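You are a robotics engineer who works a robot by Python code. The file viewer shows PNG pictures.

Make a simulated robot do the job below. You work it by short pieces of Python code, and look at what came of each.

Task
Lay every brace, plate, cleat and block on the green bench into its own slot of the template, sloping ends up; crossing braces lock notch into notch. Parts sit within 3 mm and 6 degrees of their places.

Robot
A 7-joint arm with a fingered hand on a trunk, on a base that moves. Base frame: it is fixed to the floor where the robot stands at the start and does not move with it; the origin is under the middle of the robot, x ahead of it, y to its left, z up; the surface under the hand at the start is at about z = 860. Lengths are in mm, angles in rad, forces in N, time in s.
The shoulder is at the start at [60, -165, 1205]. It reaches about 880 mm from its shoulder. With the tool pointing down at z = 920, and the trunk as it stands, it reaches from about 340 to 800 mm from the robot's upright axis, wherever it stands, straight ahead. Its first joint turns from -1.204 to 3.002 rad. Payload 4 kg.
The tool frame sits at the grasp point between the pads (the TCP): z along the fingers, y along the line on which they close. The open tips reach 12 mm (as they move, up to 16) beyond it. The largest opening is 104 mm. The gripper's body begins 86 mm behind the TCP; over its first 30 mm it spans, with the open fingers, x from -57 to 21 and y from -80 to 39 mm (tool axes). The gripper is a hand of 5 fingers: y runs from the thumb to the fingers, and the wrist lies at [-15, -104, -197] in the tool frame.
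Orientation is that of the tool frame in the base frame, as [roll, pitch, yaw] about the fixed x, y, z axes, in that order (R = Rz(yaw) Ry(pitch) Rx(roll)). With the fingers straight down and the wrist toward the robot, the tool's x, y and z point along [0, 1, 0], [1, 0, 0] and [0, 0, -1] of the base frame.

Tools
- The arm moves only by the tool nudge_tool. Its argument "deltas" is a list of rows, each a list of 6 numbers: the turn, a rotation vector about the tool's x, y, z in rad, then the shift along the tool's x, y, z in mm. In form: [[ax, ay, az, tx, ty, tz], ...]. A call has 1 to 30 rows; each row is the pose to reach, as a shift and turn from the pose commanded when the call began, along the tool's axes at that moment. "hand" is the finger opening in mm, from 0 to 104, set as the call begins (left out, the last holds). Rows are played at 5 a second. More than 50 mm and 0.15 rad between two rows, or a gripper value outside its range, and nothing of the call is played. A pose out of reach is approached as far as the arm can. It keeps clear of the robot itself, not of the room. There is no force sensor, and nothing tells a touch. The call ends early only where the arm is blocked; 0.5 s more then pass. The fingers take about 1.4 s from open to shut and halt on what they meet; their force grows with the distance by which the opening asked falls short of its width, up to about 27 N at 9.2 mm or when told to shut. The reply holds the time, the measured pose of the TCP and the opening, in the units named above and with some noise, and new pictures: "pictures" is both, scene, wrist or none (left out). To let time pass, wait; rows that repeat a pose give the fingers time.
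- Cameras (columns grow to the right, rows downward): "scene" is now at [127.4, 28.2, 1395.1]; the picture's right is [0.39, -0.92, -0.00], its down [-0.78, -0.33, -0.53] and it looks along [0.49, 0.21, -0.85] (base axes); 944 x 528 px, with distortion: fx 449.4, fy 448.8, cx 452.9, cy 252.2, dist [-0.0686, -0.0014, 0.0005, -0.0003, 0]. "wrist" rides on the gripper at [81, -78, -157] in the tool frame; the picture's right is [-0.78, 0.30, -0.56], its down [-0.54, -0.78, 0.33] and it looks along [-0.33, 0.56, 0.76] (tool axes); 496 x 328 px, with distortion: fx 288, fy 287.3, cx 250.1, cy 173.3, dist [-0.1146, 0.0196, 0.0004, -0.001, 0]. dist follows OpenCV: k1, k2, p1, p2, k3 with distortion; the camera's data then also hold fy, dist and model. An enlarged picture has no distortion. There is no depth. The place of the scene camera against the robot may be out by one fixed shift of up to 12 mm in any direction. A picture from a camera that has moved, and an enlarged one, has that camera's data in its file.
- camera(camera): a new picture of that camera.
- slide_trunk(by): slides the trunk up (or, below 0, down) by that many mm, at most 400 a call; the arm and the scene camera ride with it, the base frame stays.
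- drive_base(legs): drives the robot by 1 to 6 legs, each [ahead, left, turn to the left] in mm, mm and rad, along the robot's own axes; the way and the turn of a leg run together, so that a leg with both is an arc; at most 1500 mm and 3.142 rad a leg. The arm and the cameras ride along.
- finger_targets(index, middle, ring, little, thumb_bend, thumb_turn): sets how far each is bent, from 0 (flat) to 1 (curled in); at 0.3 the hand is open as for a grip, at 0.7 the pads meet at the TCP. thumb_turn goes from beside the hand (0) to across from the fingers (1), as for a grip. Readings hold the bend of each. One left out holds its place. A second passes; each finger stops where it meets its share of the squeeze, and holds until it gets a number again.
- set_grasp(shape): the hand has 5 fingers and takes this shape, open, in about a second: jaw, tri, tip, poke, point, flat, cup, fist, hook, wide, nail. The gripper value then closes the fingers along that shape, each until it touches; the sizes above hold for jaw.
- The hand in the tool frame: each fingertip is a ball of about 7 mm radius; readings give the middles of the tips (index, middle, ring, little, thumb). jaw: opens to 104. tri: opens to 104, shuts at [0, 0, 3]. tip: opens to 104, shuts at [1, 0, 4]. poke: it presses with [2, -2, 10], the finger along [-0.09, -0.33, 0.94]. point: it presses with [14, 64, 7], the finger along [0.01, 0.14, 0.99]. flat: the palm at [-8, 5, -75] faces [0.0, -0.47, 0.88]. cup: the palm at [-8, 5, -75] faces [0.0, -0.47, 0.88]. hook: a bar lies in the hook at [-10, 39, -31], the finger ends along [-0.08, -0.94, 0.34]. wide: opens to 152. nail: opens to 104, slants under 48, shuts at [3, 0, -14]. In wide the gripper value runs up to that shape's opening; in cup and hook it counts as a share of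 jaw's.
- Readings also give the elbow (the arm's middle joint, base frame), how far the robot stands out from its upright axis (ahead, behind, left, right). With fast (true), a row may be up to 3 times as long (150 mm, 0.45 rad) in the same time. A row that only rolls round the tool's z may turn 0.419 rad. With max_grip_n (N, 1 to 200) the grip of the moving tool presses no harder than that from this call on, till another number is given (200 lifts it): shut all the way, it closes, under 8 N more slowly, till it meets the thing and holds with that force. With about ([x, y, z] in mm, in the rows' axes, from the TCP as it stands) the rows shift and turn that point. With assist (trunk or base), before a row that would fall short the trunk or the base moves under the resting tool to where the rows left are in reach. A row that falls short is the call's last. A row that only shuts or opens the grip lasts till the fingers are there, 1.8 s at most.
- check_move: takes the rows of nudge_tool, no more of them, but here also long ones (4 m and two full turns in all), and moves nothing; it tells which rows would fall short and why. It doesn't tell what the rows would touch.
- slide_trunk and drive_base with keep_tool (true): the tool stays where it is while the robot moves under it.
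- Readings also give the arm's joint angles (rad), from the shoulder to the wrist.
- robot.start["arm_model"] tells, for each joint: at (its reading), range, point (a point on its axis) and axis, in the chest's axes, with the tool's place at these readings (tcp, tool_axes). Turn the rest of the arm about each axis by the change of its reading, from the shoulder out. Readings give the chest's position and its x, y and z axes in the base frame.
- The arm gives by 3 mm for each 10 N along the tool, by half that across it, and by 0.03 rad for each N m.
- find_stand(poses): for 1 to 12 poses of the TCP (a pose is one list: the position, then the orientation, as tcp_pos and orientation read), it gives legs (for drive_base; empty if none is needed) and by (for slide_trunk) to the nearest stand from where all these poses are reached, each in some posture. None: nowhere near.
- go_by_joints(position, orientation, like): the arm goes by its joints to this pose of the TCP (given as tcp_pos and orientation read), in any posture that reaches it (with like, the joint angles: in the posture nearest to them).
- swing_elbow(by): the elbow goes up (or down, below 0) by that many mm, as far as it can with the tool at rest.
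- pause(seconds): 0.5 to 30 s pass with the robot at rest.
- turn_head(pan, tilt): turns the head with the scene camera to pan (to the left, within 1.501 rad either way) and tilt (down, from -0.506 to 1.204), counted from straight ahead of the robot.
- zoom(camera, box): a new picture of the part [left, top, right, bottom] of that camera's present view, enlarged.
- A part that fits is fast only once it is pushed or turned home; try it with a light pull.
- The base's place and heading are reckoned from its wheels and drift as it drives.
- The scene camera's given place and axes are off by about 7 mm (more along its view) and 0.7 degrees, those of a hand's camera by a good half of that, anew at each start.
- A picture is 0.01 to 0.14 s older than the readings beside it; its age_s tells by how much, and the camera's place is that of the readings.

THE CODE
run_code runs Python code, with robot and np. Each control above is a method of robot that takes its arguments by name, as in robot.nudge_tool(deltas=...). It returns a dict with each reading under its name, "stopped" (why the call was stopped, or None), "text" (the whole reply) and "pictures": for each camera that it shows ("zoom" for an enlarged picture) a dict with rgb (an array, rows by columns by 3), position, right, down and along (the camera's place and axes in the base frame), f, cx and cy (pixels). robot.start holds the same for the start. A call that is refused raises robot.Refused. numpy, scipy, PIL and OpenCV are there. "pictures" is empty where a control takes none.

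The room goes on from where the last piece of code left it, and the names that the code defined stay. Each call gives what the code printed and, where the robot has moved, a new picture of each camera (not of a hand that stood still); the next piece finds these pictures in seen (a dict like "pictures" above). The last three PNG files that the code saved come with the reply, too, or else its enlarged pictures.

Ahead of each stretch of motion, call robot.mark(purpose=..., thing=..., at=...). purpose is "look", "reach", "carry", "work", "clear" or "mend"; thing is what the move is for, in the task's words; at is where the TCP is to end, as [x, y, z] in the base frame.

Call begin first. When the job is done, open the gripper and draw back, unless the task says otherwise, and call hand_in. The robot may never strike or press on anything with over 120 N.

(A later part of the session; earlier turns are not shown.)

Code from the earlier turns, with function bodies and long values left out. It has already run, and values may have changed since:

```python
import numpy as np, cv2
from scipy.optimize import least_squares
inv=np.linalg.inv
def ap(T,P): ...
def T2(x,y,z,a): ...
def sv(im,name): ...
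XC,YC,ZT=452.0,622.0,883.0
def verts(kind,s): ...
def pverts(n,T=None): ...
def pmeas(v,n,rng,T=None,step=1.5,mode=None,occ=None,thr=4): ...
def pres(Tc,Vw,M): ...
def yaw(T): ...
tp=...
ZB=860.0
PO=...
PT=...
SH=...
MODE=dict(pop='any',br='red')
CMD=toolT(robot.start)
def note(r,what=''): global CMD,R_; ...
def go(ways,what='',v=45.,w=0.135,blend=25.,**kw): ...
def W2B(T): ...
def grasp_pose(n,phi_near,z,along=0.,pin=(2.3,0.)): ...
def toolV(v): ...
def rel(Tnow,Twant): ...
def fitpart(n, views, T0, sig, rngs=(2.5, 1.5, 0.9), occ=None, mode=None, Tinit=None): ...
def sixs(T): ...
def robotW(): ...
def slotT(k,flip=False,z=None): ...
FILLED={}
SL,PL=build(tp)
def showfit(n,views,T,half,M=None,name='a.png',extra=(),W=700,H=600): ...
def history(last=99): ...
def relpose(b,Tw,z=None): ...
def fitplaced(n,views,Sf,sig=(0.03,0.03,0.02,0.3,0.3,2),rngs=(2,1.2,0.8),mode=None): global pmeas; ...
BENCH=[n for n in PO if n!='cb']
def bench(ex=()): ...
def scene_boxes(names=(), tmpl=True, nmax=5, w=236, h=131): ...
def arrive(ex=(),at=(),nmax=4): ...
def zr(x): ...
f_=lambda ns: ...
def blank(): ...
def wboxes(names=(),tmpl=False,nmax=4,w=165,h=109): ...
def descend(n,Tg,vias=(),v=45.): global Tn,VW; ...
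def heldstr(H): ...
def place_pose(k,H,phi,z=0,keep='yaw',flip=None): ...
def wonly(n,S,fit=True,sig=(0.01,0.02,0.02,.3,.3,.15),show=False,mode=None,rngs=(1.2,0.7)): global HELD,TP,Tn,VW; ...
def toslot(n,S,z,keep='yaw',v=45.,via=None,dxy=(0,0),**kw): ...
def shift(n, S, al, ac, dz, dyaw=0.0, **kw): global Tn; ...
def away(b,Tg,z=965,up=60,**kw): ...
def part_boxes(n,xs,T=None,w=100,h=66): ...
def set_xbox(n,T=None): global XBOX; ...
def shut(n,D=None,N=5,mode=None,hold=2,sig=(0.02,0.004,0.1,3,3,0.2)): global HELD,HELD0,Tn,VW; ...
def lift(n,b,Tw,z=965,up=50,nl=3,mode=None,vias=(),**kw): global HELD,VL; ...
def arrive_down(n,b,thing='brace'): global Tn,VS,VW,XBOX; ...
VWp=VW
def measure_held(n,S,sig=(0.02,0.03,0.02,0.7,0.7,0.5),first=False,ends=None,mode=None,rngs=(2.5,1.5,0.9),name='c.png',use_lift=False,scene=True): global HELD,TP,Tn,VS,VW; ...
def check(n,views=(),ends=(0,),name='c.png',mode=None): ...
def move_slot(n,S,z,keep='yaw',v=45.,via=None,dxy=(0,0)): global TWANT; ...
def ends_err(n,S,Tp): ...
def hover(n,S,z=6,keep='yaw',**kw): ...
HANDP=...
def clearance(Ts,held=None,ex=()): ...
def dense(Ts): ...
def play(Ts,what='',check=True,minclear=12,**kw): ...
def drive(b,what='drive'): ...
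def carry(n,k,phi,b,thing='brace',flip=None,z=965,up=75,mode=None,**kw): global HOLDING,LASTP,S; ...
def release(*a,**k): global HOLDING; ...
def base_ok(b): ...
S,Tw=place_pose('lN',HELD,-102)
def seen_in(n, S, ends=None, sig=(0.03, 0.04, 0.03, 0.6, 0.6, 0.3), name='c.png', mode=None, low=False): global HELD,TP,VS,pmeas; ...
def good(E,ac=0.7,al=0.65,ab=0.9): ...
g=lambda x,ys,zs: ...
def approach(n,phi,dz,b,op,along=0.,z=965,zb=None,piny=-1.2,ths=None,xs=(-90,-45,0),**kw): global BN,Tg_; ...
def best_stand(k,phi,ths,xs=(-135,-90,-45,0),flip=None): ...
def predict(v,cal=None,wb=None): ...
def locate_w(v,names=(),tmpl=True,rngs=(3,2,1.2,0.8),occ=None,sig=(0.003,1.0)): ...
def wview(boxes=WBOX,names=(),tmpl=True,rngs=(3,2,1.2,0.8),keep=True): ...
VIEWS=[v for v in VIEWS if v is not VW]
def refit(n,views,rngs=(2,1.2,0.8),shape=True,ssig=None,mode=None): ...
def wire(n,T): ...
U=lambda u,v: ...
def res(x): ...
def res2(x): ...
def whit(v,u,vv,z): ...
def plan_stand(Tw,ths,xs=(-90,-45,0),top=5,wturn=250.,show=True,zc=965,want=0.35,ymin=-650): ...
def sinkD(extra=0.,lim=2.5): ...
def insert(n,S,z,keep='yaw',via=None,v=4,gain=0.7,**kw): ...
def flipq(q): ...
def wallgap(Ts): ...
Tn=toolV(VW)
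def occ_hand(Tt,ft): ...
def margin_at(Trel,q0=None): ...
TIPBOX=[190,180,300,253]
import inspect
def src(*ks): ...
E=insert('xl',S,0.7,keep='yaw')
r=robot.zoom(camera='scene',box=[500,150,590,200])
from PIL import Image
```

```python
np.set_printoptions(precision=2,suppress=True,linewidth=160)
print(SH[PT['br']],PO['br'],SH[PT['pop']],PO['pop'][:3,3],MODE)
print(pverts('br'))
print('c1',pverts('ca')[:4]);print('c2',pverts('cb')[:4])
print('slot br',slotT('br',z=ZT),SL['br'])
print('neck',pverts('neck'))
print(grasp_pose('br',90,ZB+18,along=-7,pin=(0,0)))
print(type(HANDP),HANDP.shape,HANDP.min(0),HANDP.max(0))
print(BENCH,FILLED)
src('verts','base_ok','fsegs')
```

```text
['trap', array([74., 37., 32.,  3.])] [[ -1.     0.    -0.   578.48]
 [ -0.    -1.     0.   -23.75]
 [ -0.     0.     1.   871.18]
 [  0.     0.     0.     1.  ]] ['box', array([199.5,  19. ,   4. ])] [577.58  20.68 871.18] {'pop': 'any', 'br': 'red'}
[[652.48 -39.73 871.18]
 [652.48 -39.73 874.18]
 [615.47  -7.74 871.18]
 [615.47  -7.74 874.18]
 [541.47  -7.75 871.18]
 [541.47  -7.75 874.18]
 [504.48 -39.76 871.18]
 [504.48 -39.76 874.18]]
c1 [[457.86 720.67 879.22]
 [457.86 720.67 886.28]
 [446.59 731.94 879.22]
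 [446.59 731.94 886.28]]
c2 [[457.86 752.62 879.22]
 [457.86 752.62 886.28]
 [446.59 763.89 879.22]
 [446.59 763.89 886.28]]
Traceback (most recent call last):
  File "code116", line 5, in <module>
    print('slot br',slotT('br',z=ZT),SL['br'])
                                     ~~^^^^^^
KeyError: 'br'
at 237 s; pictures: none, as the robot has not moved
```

```python
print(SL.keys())
src('slotT','verts','fsegs','build')
print('neck',pverts('neck'))
print(grasp_pose('br',90,ZB+18,along=-7,pin=(0,0)))
print(type(HANDP),HANDP.shape,HANDP.min(0),HANDP.max(0))
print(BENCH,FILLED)
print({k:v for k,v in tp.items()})
```

```text
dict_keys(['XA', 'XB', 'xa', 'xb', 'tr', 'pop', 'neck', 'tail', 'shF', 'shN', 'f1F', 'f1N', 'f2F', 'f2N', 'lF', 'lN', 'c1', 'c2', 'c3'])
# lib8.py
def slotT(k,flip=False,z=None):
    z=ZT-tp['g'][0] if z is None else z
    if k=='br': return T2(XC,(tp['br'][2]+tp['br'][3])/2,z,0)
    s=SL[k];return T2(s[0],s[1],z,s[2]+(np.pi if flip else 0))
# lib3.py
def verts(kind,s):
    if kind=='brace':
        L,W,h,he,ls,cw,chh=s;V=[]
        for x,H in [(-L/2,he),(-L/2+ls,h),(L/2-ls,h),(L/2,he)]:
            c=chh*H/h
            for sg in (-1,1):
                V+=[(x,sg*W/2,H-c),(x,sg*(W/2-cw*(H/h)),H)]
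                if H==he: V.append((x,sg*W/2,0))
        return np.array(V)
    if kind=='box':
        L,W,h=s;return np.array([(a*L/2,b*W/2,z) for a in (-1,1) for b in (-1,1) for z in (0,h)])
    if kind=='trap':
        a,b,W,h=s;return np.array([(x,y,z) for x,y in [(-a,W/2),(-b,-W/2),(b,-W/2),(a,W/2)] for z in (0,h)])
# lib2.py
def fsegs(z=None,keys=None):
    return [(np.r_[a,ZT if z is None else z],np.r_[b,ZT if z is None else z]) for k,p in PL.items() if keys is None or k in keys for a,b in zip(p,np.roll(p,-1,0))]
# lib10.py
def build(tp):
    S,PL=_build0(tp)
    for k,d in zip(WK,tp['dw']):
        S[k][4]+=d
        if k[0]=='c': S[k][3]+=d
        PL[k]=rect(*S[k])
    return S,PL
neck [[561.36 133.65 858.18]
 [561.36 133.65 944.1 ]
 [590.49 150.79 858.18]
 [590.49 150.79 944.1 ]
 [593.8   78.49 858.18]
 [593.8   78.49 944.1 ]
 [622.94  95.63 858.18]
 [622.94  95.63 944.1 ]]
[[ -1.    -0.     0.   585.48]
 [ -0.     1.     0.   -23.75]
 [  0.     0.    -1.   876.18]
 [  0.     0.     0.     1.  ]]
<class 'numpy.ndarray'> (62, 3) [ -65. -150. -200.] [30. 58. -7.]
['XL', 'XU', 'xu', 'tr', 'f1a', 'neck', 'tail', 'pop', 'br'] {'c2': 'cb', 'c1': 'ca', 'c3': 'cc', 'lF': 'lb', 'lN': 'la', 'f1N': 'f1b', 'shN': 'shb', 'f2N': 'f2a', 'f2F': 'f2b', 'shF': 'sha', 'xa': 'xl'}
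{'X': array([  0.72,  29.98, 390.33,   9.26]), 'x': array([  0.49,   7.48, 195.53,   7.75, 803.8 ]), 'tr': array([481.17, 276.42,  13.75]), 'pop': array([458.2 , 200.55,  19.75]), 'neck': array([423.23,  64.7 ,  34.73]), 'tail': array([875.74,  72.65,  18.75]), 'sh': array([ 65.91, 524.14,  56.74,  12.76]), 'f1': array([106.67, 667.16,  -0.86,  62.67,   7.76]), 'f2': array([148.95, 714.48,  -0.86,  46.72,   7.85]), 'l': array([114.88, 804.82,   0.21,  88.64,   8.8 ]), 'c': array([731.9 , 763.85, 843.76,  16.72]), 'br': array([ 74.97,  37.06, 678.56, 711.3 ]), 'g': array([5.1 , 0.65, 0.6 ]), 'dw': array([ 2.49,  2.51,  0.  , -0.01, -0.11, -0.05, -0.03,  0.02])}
at 237 s; pictures: none, as the robot has not moved
```

```python
print(R_['fingertips'],R_['opening'])
Tg_=grasp_pose('br',90,ZB+18,along=7.5,pin=(0,0));print(Tg_[:3,3])
o=plan_stand(Tg_,[0,10,20,30,40],xs=(-135,-90,-45,0),top=6,wturn=150)
print(robotW())
# place stand preview
Hn=inv(Tg_)@PO['br'];S_,Tw_=place_pose('br',Hn,-90);print(Tw_,S_)
o2=plan_stand(Tw_,[-50,-40,-30,-20,-10],xs=(-135,-90,-45,0),top=6,wturn=150)
```

```text
[[8.8, 16.3, 3.0], [-9.1, 13.4, 3.5], [-25.8, -7.2, -55.8], [-35.8, -8.4, -63.0], [0.4, -13.6, 2.1]] 19.4
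[570.98 -23.75 876.18]
11 [  0.   326.25] 40 [ 212.42 -635.13   50.01] 0.38
40 [  0.   276.25] 40 [ 244.56 -596.83   50.01] 0.38
62 [  0.   326.25] 20 [ 416.83 -524.18   70.01] 0.59
72 [-45.   326.25] 30 [ 358.45 -611.1    60.01] 0.47
86 [-45.   276.25] 30 [ 383.45 -567.8    60.01] 0.46
89 [  0.   326.25] 10 [ 501.52 -443.83   80.01] 0.52
[  0.56 315.56   0.69]
[[  1.     0.     0.   465.32]
 [  0.    -1.     0.   694.93]
 [  0.     0.    -1.   888.27]
 [  0.     0.     0.     1.  ]] [[  1.     0.     0.   457.82]
 [  0.     1.     0.   694.93]
 [  0.     0.     1.   883.27]
 [  0.     0.     0.     1.  ]]
828 [-90.   794.93] -10 [564.25  -2.05 -80.  ] 0.27
836 [-90.   844.93] -10 [572.93 -51.29 -80.  ] 0.28
845 [-45.   844.93] -10 [528.61 -59.11 -80.  ] 0.28
847 [-135.    994.93] -10 [ 643.29 -191.2   -80.  ] 0.34
849 [-135.    994.93] -20 [666.72 -76.59 -70.  ] 0.36
852 [-90.   744.93] -10 [555.56  47.19 -80.  ] 0.24
at 237 s; pictures: none, as the robot has not moved
```

```python
Tg_=grasp_pose('br',90,ZB+18,along=7.5,pin=(0,0))
BN=robotW()
robot.mark(purpose='reach',thing='bridge plate',at=zr(W2B(Tg_)[:3,3]))
L_=[CMD@T2(0,0,-8,0),CMD@T2(0,0,-28,0)]
print(sixs(inv(CMD)@relpose(BN,Tg_,995)))
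play(L_,'up')
away(BN,Tg_,z=995,hand=38,up=50)
T=check('xl',[VWp],ends=(-55,55))
print(R_['fingertips'])
```

```text
rot(deg) [-0.19 -0.13 27.54] pos [ 304.34 -786.39  -93.75]
err rot [-0. -0.  0.] pos [0.3 0.6 1.8]
t 237.5 tcp [479.9 801.9 924.5] phi 116.45 tilt [-0.09 -0.21] open 14.8 margin 0.47 base [-5.5, 312.3, 0.675] chest z 1208.2
err rot [-6.6 -2.  -2.4] pos [-2.4  -0.06  3.8 ]
t 243.1 tcp [560.7 -38.  991.2] phi 89.05 tilt [0.12 0.38] open 36.1 margin 0.32 base [-5.5, 312.3, 0.675] chest z 1207.5
scene (1468, 0.19, 0.98) shift at work [-0.24  0.14  0.2 ]
fit xl [88, 133] med 0.29 in 0.98 sd [14.1  3.2  1.2] [0.29 0.13 0.21]
xl part in slot: along 0.17 across 0.59 above -1.20 | yaw -0.18 pitch -0.58 roll 0.57 deg
[[8.2, 25.8, 4.0], [-8.9, 25.5, 3.9], [-24.8, -7.1, -54.7], [-35.8, -7.7, -61.9], [-0.1, -27.0, 3.1]]
at 243 s; pictures: scene, wrist, c.png
```

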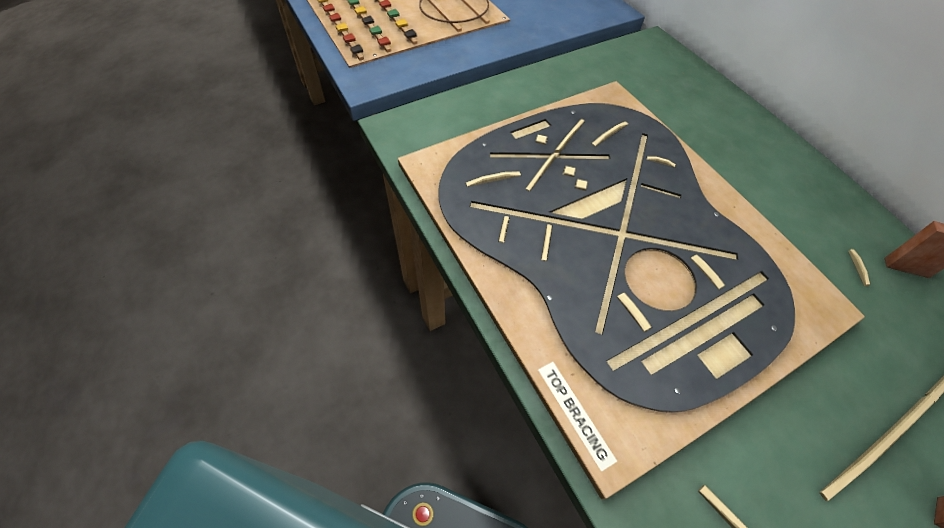

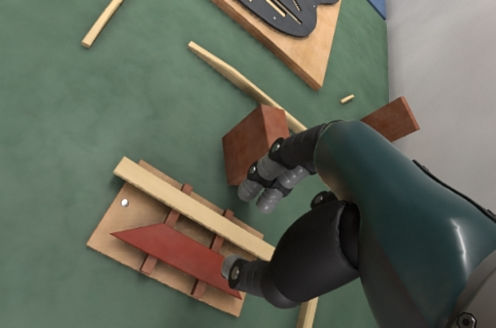

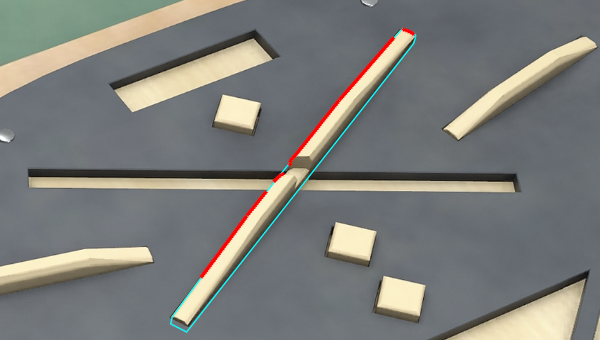

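```python
XBOX=[]
RB=[[80,145,245,254],[100,210,265,319],[200,95,330,181]]
VW=wview(RB+wboxes(bench(),nmax=3),bench(),tmpl=False);Tn=toolV(VW)
oc=occ_hand(Tn,R_['fingertips'])
Tb=fitpart('br',[VW],PO['br'],(0.003,0.003,0.02,2,2,1),occ=oc,rngs=(3,1.5,0.9));print('br',sixs(inv(PO['br'])@Tb))
showfit('br',[VW],Tb,90,fitpart.M,W=1000,H=700,name='a.png')
Tp=fitpart('pop',[VW],PO['pop'],(0.003,0.003,0.02,2,2,1),occ=oc,rngs=(3,1.5,0.9));print('pop',sixs(inv(PO['pop'])@Tp))
showfit('pop',[VW],Tp,110,fitpart.M,W=1000,H=700,name='b.png')
print(sixs(inv(Tg_)@Tn))
```

```text
wrist (409, 0.41, 0.92) vs predicted [0.2 1.2 1.8] [1.06 0.25 0.15] sd [0.19 0.19 0.27]
fit br [171] med 0.24 in 1.00 sd [3.  2.9 1.3] [0.11 0.15 0.51]
br rot(deg) [ 0.05 -0.03 -0.12] pos [-0.44 -0.37 -2.19]
fit pop [136] med 0.19 in 1.00 sd [3.  2.9 1.5] [0.08 0.31 0.7 ]
pop rot(deg) [ 0.02 -0.01 -0.08] pos [-0.2  -0.25  0.61]
rot(deg) [-0.4  -0.24 -0.07] pos [   0.06    0.03 -112.76]
at 243 s; pictures: a.png, b.png
```

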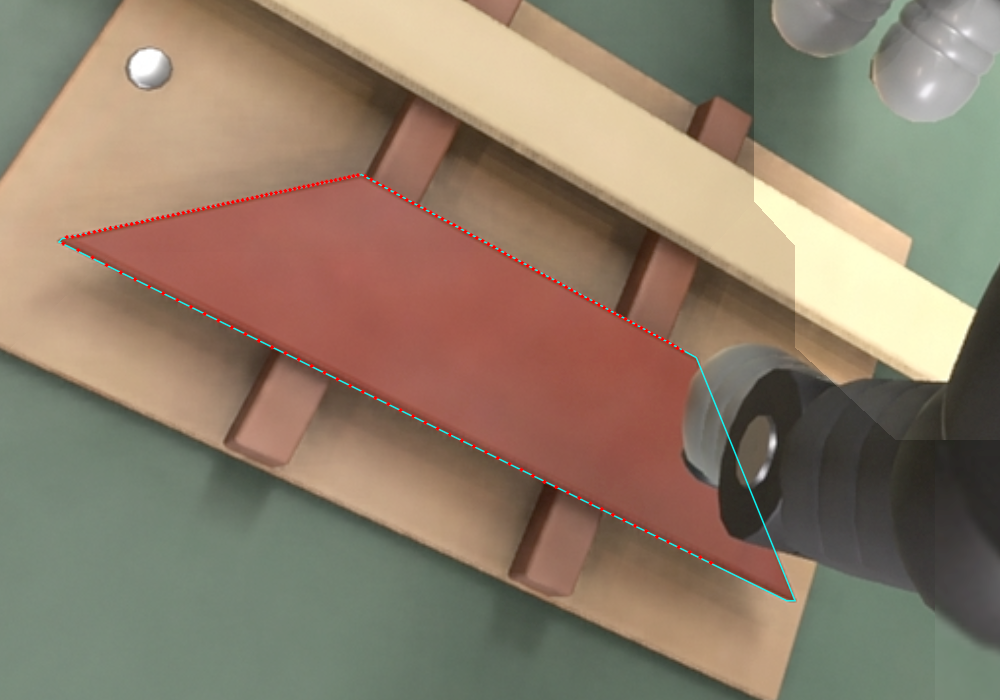

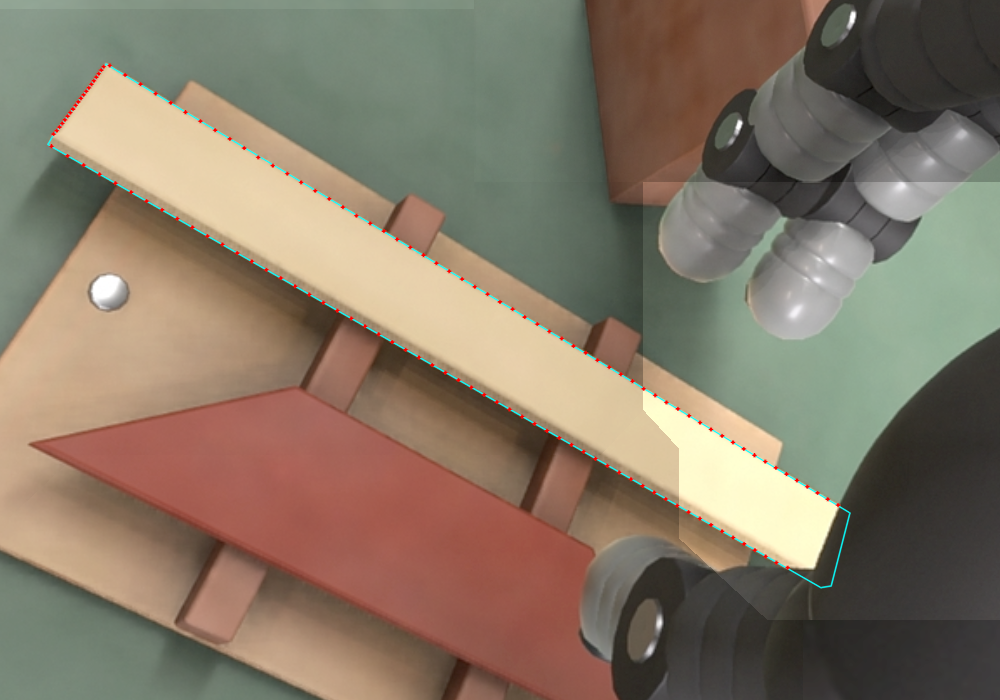

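```python
r=robot.zoom(camera='wrist',box=[100,215,183,270]);Image.fromarray(r['pictures']['zoom']['rgb']).resize((992,656),Image.LANCZOS).save('a.png')
r=robot.zoom(camera='wrist',box=[105,150,188,205]);Image.fromarray(r['pictures']['zoom']['rgb']).resize((992,656),Image.LANCZOS).save('b.png')
print(len(VIEWS))
cand=[]
for i,v in enumerate(VIEWS):
    try:
        M=pmeas(v,'br',1.5,PO['br'],step=1.5);M2=pmeas(v,'pop',1.5,PO['pop'],step=1.5)
    except Exception as e: continue
    if len(M['i'])>40 or len(M2['i'])>60: cand.append(i);print(i,v.T[:3,3],len(M['i']),M['f'].mean().round() if len(M['i']) else 0,len(M2['i']),M2['f'].mean().round() if len(M2['i']) else 0)
```

```text
129
0 [ 121.77   20.31 1405.65] 154 2609.0 148 2617.0
1 [ 442.26   13.5  1299.07] 167 1078.0 144 1044.0
2 [ 553.5    10.65 1162.87] 169 685.0 104 691.0
3 [ 610.63  -11.47 1026.88] 84 684.0 0 0
4 [ 122.45   20.81 1408.66] 118 1967.0 136 1405.0
5 [ 513.6   140.55 1126.55] 147 645.0 84 596.0
7 [ 470.38  889.72 1126.14] 90 995.0 86 991.0
8 [ 611.59  -13.14 1008.18] 78 693.0 0 0
9 [ 611.87  -13.45 1006.61] 86 414.0 0 0
10 [ 462.79  874.52 1036.68] 43 288.0 34 288.0
12 [ 462.18  872.56 1032.32] 77 288.0 45 288.0
16 [ 111.55  221.16 1409.31] 160 2431.0 102 2431.0
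20 [ 462.58  839.16 1117.32] 81 657.0 67 651.0
21 [ 460.03  840.97 1042.62] 85 288.0 70 288.0
22 [ 460.99  842.24 1032.55] 65 288.0 51 288.0
23 [ 461.67  841.7  1031.96] 57 288.0 56 288.0
24 [ 462.12  841.19 1031.33] 54 288.0 58 288.0
26 [  31.85  170.66 1408.39] 151 1138.0 136 1257.0
27 [ 265.17  -95.87 1114.65] 133 288.0 51 288.0
30 [ 452.92  962.43 1114.41] 74 658.0 75 569.0
36 [  58.94  157.08 1408.22] 151 1019.0 136 1181.0
47 [ 108.41  460.21 1410.14] 158 838.0 107 1117.0
58 [ 124.19  344.43 1408.48] 143 1234.0 132 1280.0
59 [ 667.06   30.16 1117.53] 66 572.0 42 376.0
60 [ 667.41   17.18 1008.83] 45 323.0 30 288.0
62 [ 349.    779.33 1117.33] 107 288.0 81 288.0
64 [ 354.16  778.85 1039.46] 111 288.0 51 288.0
65 [ 355.32  780.51 1033.34] 108 288.0 54 288.0
67 [ 354.62  780.99 1033.23] 113 288.0 51 288.0
69 [ 354.51  781.44 1033.05] 106 288.0 60 288.0
71 [  38.27  337.24 1407.88] 138 923.0 135 1101.0
72 [ 388.07   53.57 1116.41] 66 288.0 18 288.0
73 [  38.6   337.06 1408.38] 102 449.0 139 449.0
74 [  33.01  389.88 1405.94] 126 449.0 103 449.0
85 [  34.56  387.96 1408.46] 118 449.0 103 449.0
86 [ 124.53  418.82 1408.43] 124 449.0 92 449.0
90 [ 314.53  825.63 1116.42] 106 557.0 80 715.0
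92 [ 311.73  823.13 1037.33] 75 742.0 94 641.0
93 [ 314.22  821.19 1033.36] 97 288.0 64 288.0
95 [ 312.97  821.49 1033.06] 98 288.0 70 288.0
97 [ 312.67  821.67 1033.15] 112 288.0 68 288.0
99 [  98.48  163.98 1411.6 ] 169 449.0 140 449.0
110 [  95.06  155.75 1407.65] 167 449.0 140 449.0
118 [  74.26  171.09 1410.96] 125 449.0 125 449.0
119 [ -17.07  120.28 1410.8 ] 102 637.0 148 716.0
128 [ 489.27 -101.24 1143.92] 147 799.0 127 815.0
at 243 s; pictures: a.png, b.png
```

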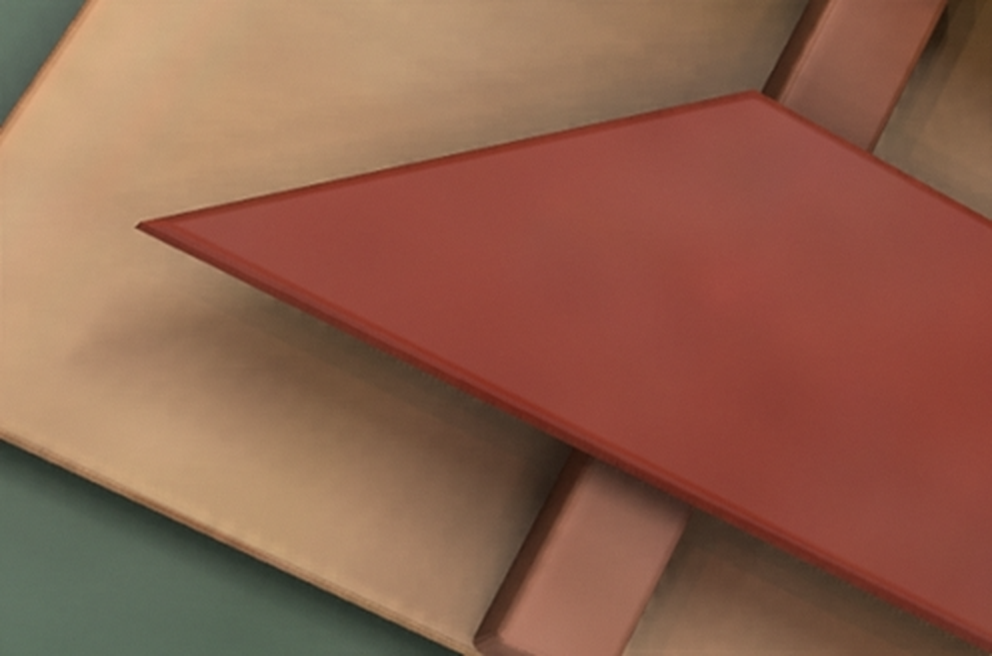

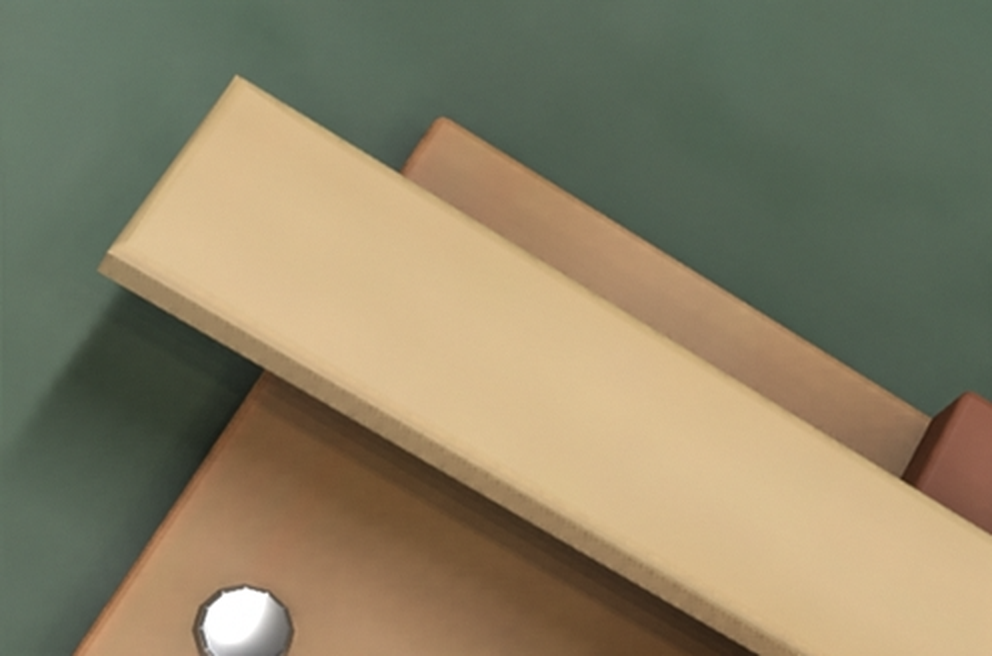

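```python
def refit6(n,views,rngs=(2,1.2,0.8),mode=None,ssig=None,apply=False):
    k=PT[n];s0=np.array(SH[k][1],float);keep=(PO[n].copy(),s0.copy());ss=np.array(ssig if ssig is not None else [1.]*len(s0))
    for rng in rngs:
        Ms=[pmeas(v,n,rng,step=1.5,mode=mode,occ=getattr(v,'oc',None)) for v in views];Tb=PO[n].copy()
        def rs(x):
            Vw=ap(Tb@T2(x[0],x[1],x[3],x[2]),verts(SH[k][0],x[4:]));return [pres(v.T,Vw,M) for v,M in zip(views,Ms)]
        def res(x):
            r=np.concatenate(rs(x));return np.r_[0.4*np.sign(r)*1.*np.sqrt(np.log1p((r/1.)**2)),(x[4:]-s0)/ss]
        r=least_squares(res,np.r_[0,0,0,0,SH[k][1]],x_scale='jac');PO[n]=Tb@T2(r.x[0],r.x[1],r.x[3],r.x[2]);SH[k][1]=r.x[4:]
    sd=np.sqrt(np.diag(inv(r.jac.T@r.jac)))
    print(n,PO[n][:2,3],'z-ZB %.2f'%(PO[n][2,3]-ZB),np.degrees(yaw(PO[n])).round(2),SH[k][1],'sd',sd,[(len(a),round(float(np.median(abs(a))),2)) for a in rs(r.x) if len(a)])
    out=(PO[n].copy(),SH[k][1].copy())
    if not apply: PO[n],SH[k][1]=keep
    return out
VW.oc=oc
for idx in ([0,1,2,5,16,128],[0,2,16,128],[1,2,5,128],[0,4,16,58,2,3,128]):
    vs=[VIEWS[i] for i in idx];print(idx)
    refit6('br',vs);refit6('pop',vs)
```

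```text
[0, 1, 2, 5, 16, 128]
br [578.57 -23.89] z-ZB 12.84 -180.0 [73.53 36.88 31.74  2.76] sd [0.06 0.02 0.   0.1  0.12 0.09 0.05 0.15] [(153, 0.17), (168, 0.18), (171, 0.16), (138, 0.65), (137, 0.16), (130, 0.51)]
pop [577.54  20.69] z-ZB 13.13 -0.0 [199.6   18.93   4.15] sd [0.06 0.02 0.   0.11 0.14 0.04 0.15] [(147, 0.26), (144, 0.14), (105, 0.11), (100, 0.14), (147, 0.19), (126, 0.49)]
[0, 2, 16, 128]
br [578.56 -23.89] z-ZB 12.86 180.0 [73.6  36.87 31.75  2.75] sd [0.07 0.02 0.   0.11 0.13 0.11 0.05 0.17] [(153, 0.19), (170, 0.13), (137, 0.15), (130, 0.53)]
pop [577.53  20.68] z-ZB 13.14 -0.01 [199.65  18.93   4.13] sd [0.08 0.02 0.   0.12 0.16 0.05 0.17] [(147, 0.26), (105, 0.11), (147, 0.18), (126, 0.4)]
[1, 2, 5, 128]
br [578.63 -23.9 ] z-ZB 12.97 179.98 [73.45 36.91 31.76  2.56] sd [0.07 0.02 0.   0.16 0.14 0.12 0.07 0.25] [(168, 0.16), (171, 0.15), (140, 0.69), (129, 0.44)]
pop [577.49  20.68] z-ZB 13.01 -0.01 [199.63  18.95   4.24] sd [0.08 0.02 0.   0.16 0.15 0.05 0.21] [(144, 0.14), (106, 0.12), (102, 0.21), (126, 0.33)]
[0, 4, 16, 58, 2, 3, 128]
br [578.6 -23.9] z-ZB 12.83 179.98 [73.54 36.84 31.75  2.74] sd [0.06 0.02 0.   0.09 0.1  0.09 0.05 0.14] [(154, 0.27), (117, 0.51), (137, 0.2), (144, 0.62), (171, 0.16), (84, 0.76), (130, 0.42)]
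pop [577.59  20.69] z-ZB 13.10 -0.0 [199.67  18.92   4.13] sd [0.07 0.02 0.   0.1  0.15 0.04 0.15] [(146, 0.23), (146, 0.31), (147, 0.21), (132, 0.42), (105, 0.15), (1, 3.07), (126, 0.42)]
at 243 s; pictures: none, as the robot has not moved
```

```python
vs=[VIEWS[i] for i in [0,1,2,16,128]]
refit6('br',vs,apply=True);refit6('pop',vs,apply=True)
Tg_=grasp_pose('br',90,ZB+17.8,along=7.5,pin=(0,0))@T2(0,-1.2,0,0);print(Tg_[:3,3])
go([rel(Tn,Tg_@T2(0,0,-40,0)),rel(Tn,Tg_@T2(0,0,-14,0))],'down br',v=45,blend=15)
def rackview(names=('br','pop'),boxes=None):
    global VW,Tn
    VW=wview((boxes or [])+wboxes(list(names)+bench(),nmax=4)+[TIPBOX],list(names)+bench(),tmpl=False,keep=False);Tn=toolV(VW)
    print('tool vs target',sixs(inv(Tg_)@Tn),'tips',R_['fingertips'][0],R_['fingertips'][1],R_['fingertips'][4])
rackview()
showfit('br',[VW],PO['br'],90,W=1000,H=700,name='a.png',extra=[(wire('pop',PO['pop']),(0,255,0))])
```

```text
br [578.62 -23.89] z-ZB 12.75 180.0 [73.49 36.83 31.73  2.87] sd [0.06 0.02 0.   0.1  0.12 0.09 0.05 0.16] [(153, 0.16), (167, 0.18), (171, 0.11), (138, 0.18), (130, 0.49)]
pop [577.57  20.69] z-ZB 13.09 -0.0 [199.53  18.93   4.19] sd [0.07 0.02 0.   0.12 0.15 0.04 0.17] [(147, 0.26), (144, 0.13), (105, 0.12), (147, 0.22), (126, 0.44)]
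[571.12 -25.09 875.98]
err rot [ 1.2  0.8 -2.5] pos [-0.21  1.22 -2.26]
t 244.3 tcp [560.9 -38.2 894.5] phi 89.11 tilt [-0.17 -0.09] open 36.1 margin 0.21 base [-5.5, 312.3, 0.675] chest z 1207.5
wrist (534, 0.56, 0.93) vs predicted [-0.1  1.6  2. ] [1.06 0.32 0.75] sd [0.12 0.12 0.22]
tool vs target rot(deg) [-0.13  0.11 -0.11] pos [ -0.83   0.95 -13.71] tips [8.2, 25.8, 4.0] [-8.9, 25.5, 3.9] [-0.1, -27.0, 3.1]
at 244 s; pictures: scene, wrist, a.png
```

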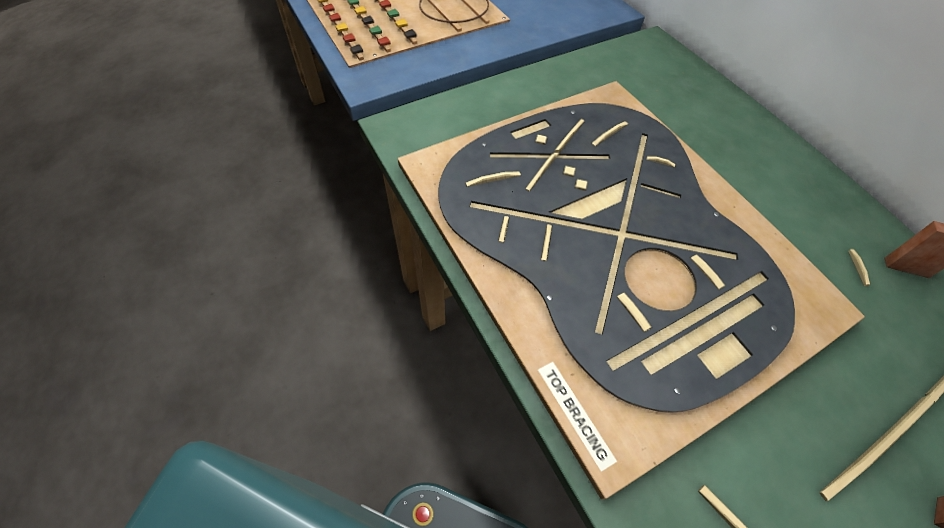

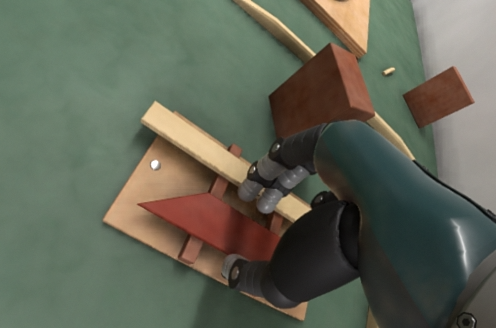

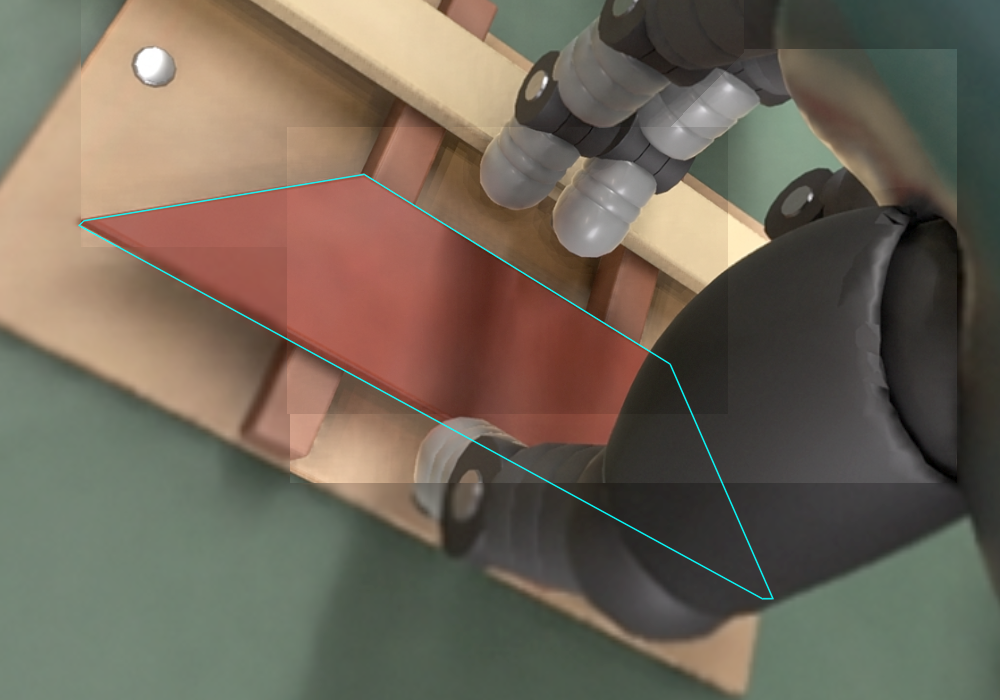

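```python
go([rel(Tn,Tg_@T2(0,0,-7,0)),rel(Tn,Tg_)],'down br',v=7,blend=3)
rackview()
showfit('br',[VW],PO['br'],90,W=1000,H=700,name='a.png',extra=[(wire('pop',PO['pop']),(0,255,0))])
```

```text
err rot [0.7 6.  5.1] pos [ 0.5  -1.82  0.21]
t 245.4 tcp [559.5 -41.  880.6] phi 88.71 tilt [-0.41 -0.25] open 36.4 margin 0.22 base [-5.5, 312.3, 0.675] chest z 1208.0
wrist (528, 0.61, 0.85) vs predicted [-3.5  0.3  0.6] [0.5  1.54 1.01] sd [0.12 0.15 0.21]
tool vs target rot(deg) [0.14 0.27 0.4 ] pos [ 0.71 -1.57 -1.38] tips [8.2, 25.8, 4.0] [-9.0, 25.1, 4.7] [-0.1, -27.0, 3.1]
at 245 s; pictures: scene, wrist, a.png
```

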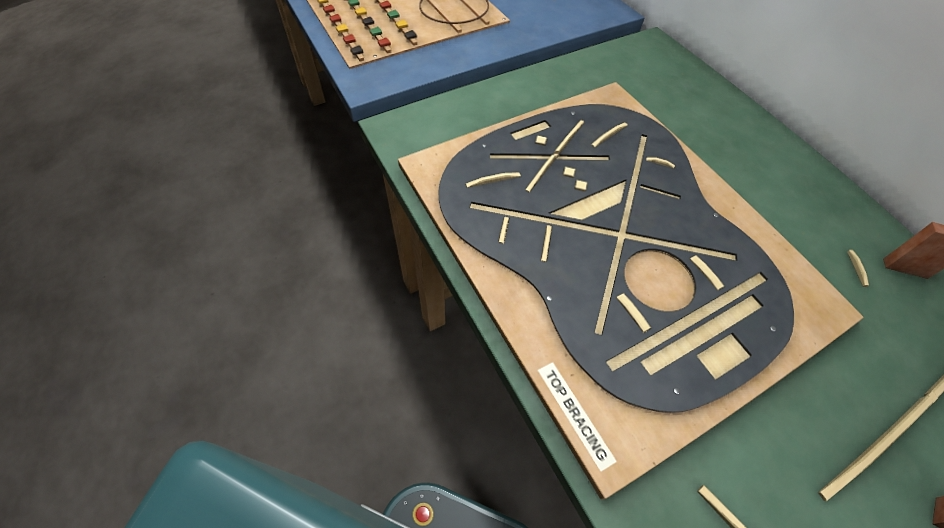

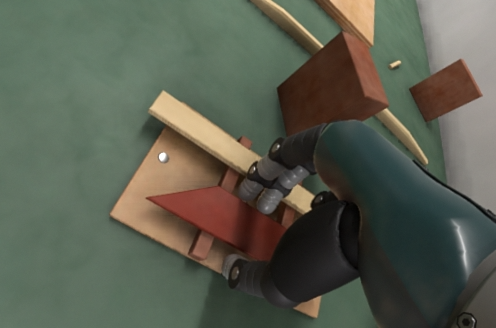

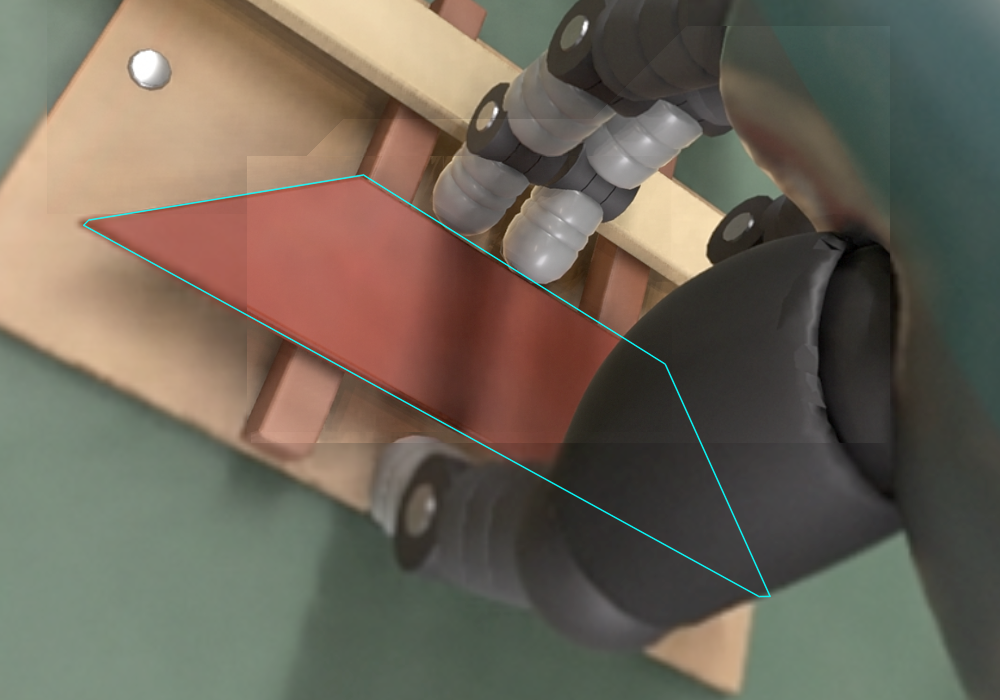

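```python
for names in (['pop']+bench(),['pop','neck'],['br','pop'],bench()):
    v=wview(wboxes(names,nmax=5)+[TIPBOX],names,tmpl=False,keep=False);T=toolV(v)
    print(names,'tool vs target',sixs(inv(Tg_)@T))
    Tb=fitpart('br',[v],PO['br'],(0.002,0.002,0.02,2,2,0.1),occ=occ_hand(T,R_['fingertips']),rngs=(2,1.2,0.8));print('   br moved',sixs(inv(PO['br'])@Tb),'| in tool',heldstr(inv(T)@Tb))
print(R_['joint angles'] if 'joint angles' in R_ else R_.keys())
```

```text
wrist (459, 0.59, 0.88) vs predicted [-3.4  0.6  0.4] [0.52 1.34 0.88] sd [0.14 0.18 0.23]
['pop', 'XL', 'XU', 'xu', 'tr', 'f1a', 'neck', 'tail'] tool vs target rot(deg) [0.15 0.28 0.39] pos [ 0.73 -1.77 -1.52]
fit br [112] med 0.32 in 0.99 sd [2.  2.  1.9] [0.1  0.07 0.1 ]
   br moved rot(deg) [ 0.03  0.01 -0.3 ] pos [ 0.45  0.78 -0.02] | in tool pos [-7.81  2.26  6.55] yaw -0.09 pitch 0.29 roll -0.12
wrist (150, 0.65, 0.97) vs predicted [-1.1  0.1  0.8] [0.37 0.98 0.31] sd [0.19 0.28 0.45]
['pop', 'neck'] tool vs target rot(deg) [0.28 0.26 0.41] pos [ 0.58 -2.12 -2.08]
fit br [112] med 0.23 in 0.99 sd [1.9 2.  1.8] [0.1  0.07 0.1 ]
   br moved rot(deg) [ 0.01  0.01 -0.29] pos [ 0.19  0.88 -0.01] | in tool pos [-7.9   2.53  7.09] yaw -0.13 pitch 0.26 roll -0.27
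wrist (122, 0.38, 0.89) vs predicted [1.9 0.6 0.2] [0.38 1.73 1.08] sd [0.15 0.26 0.42]
['br', 'pop'] tool vs target rot(deg) [0.45 0.29 0.38] pos [ 0.6  -1.38 -1.31]
fit br [111] med 0.40 in 0.99 sd [2.  2.  1.9] [0.11 0.07 0.1 ]
   br moved rot(deg) [ 0.04  0.01 -0.37] pos [ 0.3   0.54 -0.03] | in tool pos [-7.82  2.14  6.33] yaw -0.01 pitch 0.30 roll -0.41
wrist (404, 0.6, 0.85) vs predicted [-2.6 -0.   1.3] [0.67 1.84 0.86] sd [0.18 0.48 0.28]
['XL', 'XU', 'xu', 'tr', 'f1a', 'neck', 'tail'] tool vs target rot(deg) [0.19 0.25 0.44] pos [ 0.89 -1.26 -1.53]
fit br [112] med 0.39 in 0.99 sd [2.  2.  1.9] [0.11 0.07 0.1 ]
   br moved rot(deg) [ 0.03  0.02 -0.36] pos [ 0.6   0.29 -0.02] | in tool pos [-7.8   2.26  6.56] yaw -0.08 pitch 0.27 roll -0.16
[1.178, 1.864, -1.824, 1.178, 2.639, -1.218, -1.972]
at 245 s; pictures: 1425_zoom.png, 1426_zoom.png, 1427_zoom.png
```

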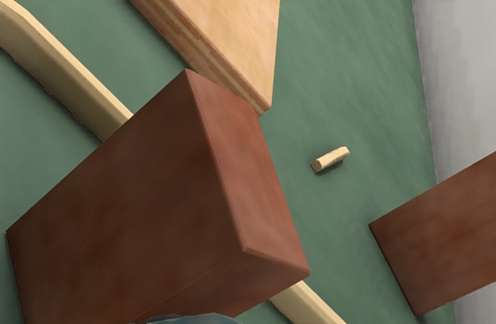

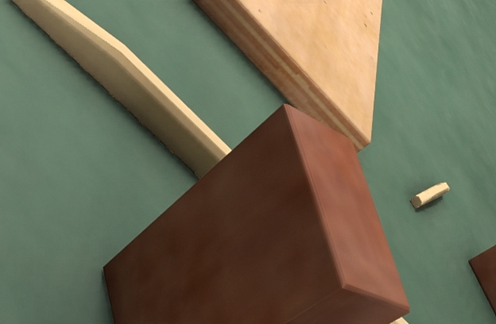

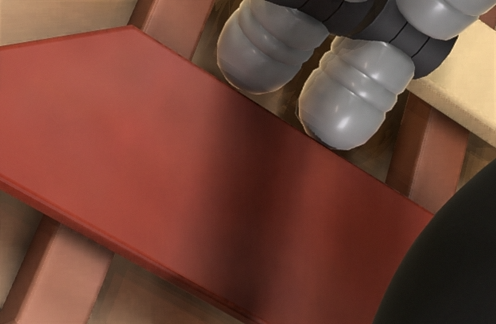

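```python
play([CMD@T2(-0.5,0.9,1.5,0)],'sink')
def brview(n='br',others=('pop',)):
    global VW,Tn
    names=list(others)+bench()
    VW=wview(wboxes(names+[n],nmax=5)+[TIPBOX],names,tmpl=False,keep=False);Tn=toolV(VW)
    Tb=fitpart(n,[VW],PO[n],(0.002,0.002,0.02,2,2,0.1),occ=occ_hand(Tn,R_['fingertips']),rngs=(2,1.2,0.8));print(n,'moved',sixs(inv(PO[n])@Tb),'| in tool',heldstr(inv(Tn)@Tb),R_['fingertips'][0],R_['fingertips'][1],R_['fingertips'][4])
    return Tb
Tb=brview()
showfit('br',[VW],Tb,90,fitpart.M,W=800,H=560,name='a.png')
```

```text
err rot [-3. -2.  4.] pos [ 0.44  0.9  -1.61]
t 245.9 tcp [559.6 -39.2 880.7] phi 88.48 tilt [-0.29 -0.08] open 37.1 margin 0.22 base [-5.5, 312.3, 0.675] chest z 1209.7
wrist (447, 0.57, 0.87) vs predicted [-3.3  3.8  1.2] [ 0.37 -0.31  0.43] sd [0.14 0.17 0.22]
fit br [118] med 0.31 in 0.98 sd [1.9 1.9 1.8] [0.1  0.07 0.1 ]
br moved rot(deg) [ 0.05  0.01 -0.28] pos [ 0.43  0.81 -0.03] | in tool pos [-7.93  1.13  5.99] yaw -0.17 pitch 0.20 roll 0.10 [8.2, 25.8, 4.0] [-8.8, 23.8, 2.7] [-0.1, -27.0, 3.1]
at 246 s; pictures: scene, wrist, a.png
```

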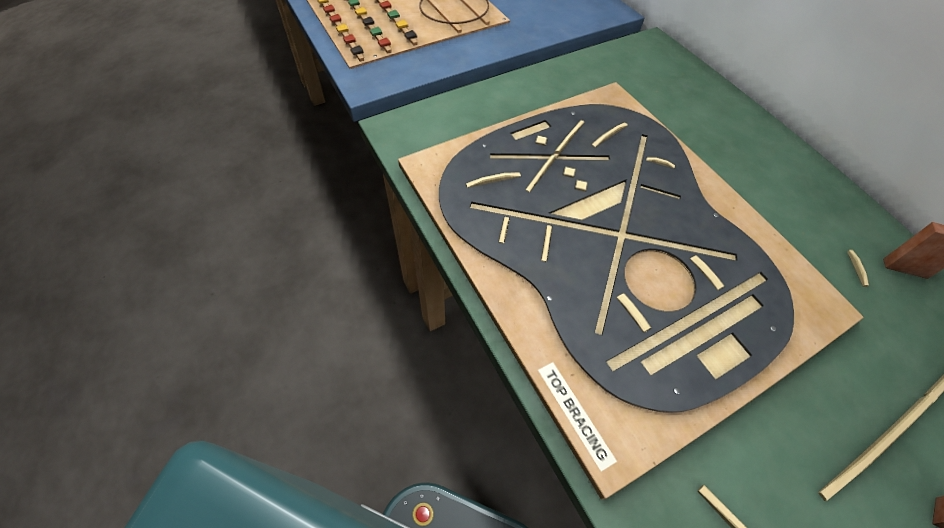

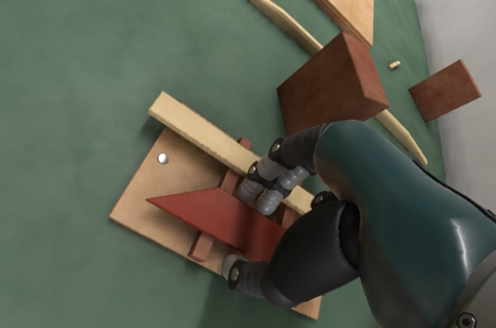

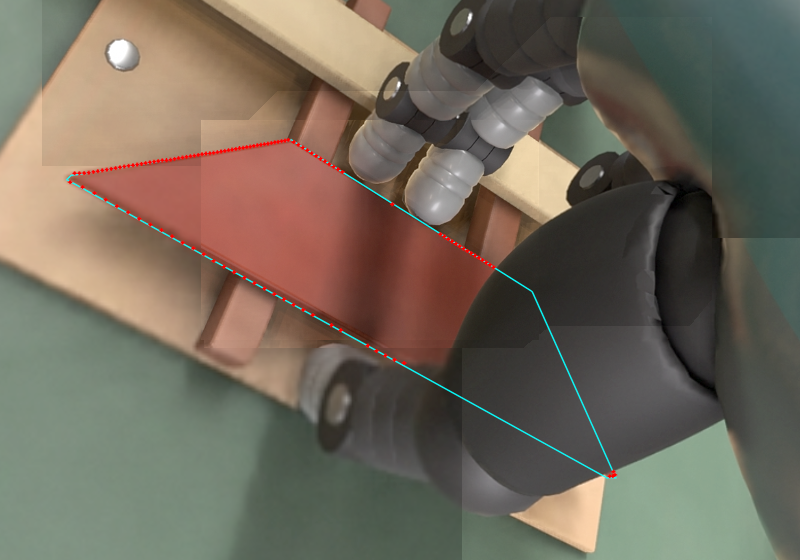

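```python
Tp=fitpart('pop',[VW],PO['pop'],(0.002,0.002,0.02,2,2,0.1),occ=occ_hand(Tn,R_['fingertips']),rngs=(2,1.2,0.8));print('pop moved',sixs(inv(PO['pop'])@Tp),'in tool',(inv(Tn)@Tp)[:3,3])
r=robot.zoom(camera='wrist',box=[225,165,308,220]);im=r['pictures']['zoom']['rgb'];Image.fromarray(im).resize((992,656),Image.LANCZOS).save('a.png')
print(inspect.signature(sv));src('sv','showfit')
print(type(VW),[a for a in dir(VW) if not a.startswith('__')])
# rack base outline at trial heights
def backproj(v,uv,z):
    pass
```

```text
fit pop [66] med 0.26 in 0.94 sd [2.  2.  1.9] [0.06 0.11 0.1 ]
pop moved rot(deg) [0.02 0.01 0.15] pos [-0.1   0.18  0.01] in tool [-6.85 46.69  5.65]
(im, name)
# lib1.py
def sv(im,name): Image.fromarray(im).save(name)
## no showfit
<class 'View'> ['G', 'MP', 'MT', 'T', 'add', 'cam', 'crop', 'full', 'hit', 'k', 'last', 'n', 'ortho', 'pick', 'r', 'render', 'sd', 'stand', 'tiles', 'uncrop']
at 246 s; pictures: a.png
```

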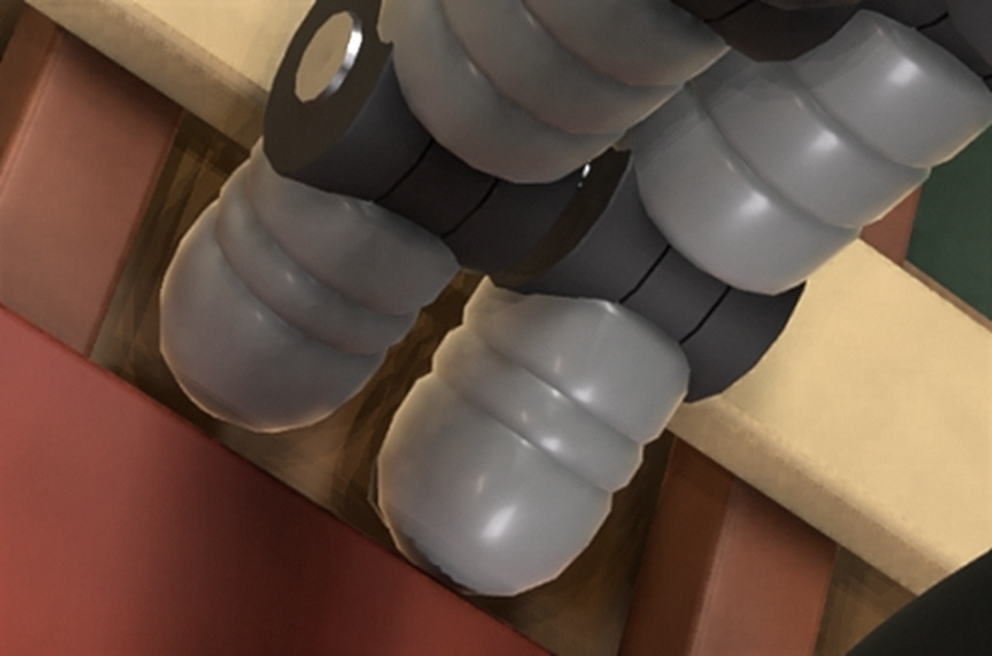

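```python
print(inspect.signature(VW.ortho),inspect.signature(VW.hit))
def ort(v,x0,x1,y0,y1,z,res=0.25):
    xs=np.arange(x0,x1,res);ys=np.arange(y1,y0,-res);X,Y=np.meshgrid(xs,ys);P=np.c_[X.ravel(),Y.ravel(),np.full(X.size,z)]
    xy,d=v.n(P);return xy,X.shape
src('profiles')
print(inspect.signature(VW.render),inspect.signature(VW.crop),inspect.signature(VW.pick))
```

```text
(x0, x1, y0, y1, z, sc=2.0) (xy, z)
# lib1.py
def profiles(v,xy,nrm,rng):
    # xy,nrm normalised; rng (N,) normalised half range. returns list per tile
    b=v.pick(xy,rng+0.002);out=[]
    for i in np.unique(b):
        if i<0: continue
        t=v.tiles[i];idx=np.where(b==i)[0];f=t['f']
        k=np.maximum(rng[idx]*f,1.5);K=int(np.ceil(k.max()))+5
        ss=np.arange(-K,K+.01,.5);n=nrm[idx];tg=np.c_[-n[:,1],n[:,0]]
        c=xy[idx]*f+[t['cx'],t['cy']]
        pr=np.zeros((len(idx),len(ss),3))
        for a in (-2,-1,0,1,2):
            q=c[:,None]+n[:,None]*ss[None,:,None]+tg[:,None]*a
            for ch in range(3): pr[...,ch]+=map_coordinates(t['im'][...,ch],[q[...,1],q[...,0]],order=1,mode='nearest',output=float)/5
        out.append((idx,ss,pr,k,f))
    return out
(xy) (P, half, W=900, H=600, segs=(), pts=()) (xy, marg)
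at 246 s; pictures: none, as the robot has not moved
```

```python
ims=[]
for v in (VIEWS[0],VIEWS[2],VIEWS[128],VW):
    im=v.ortho(495,565,-70,10,ZB+5,sc=5.0);ims.append(np.asarray(im).astype(np.uint8));print(v.T[:3,3],ims[-1].shape)
sv(np.concatenate(ims,1),'a.png')
```

```text
[ 121.77   20.31 1405.65] (350, 400, 3)
[ 553.5    10.65 1162.87] (350, 400, 3)
[ 489.27 -101.24 1143.92] (350, 400, 3)
[ 489.09 -101.6  1032.98] (350, 400, 3)
at 246 s; pictures: a.png
```

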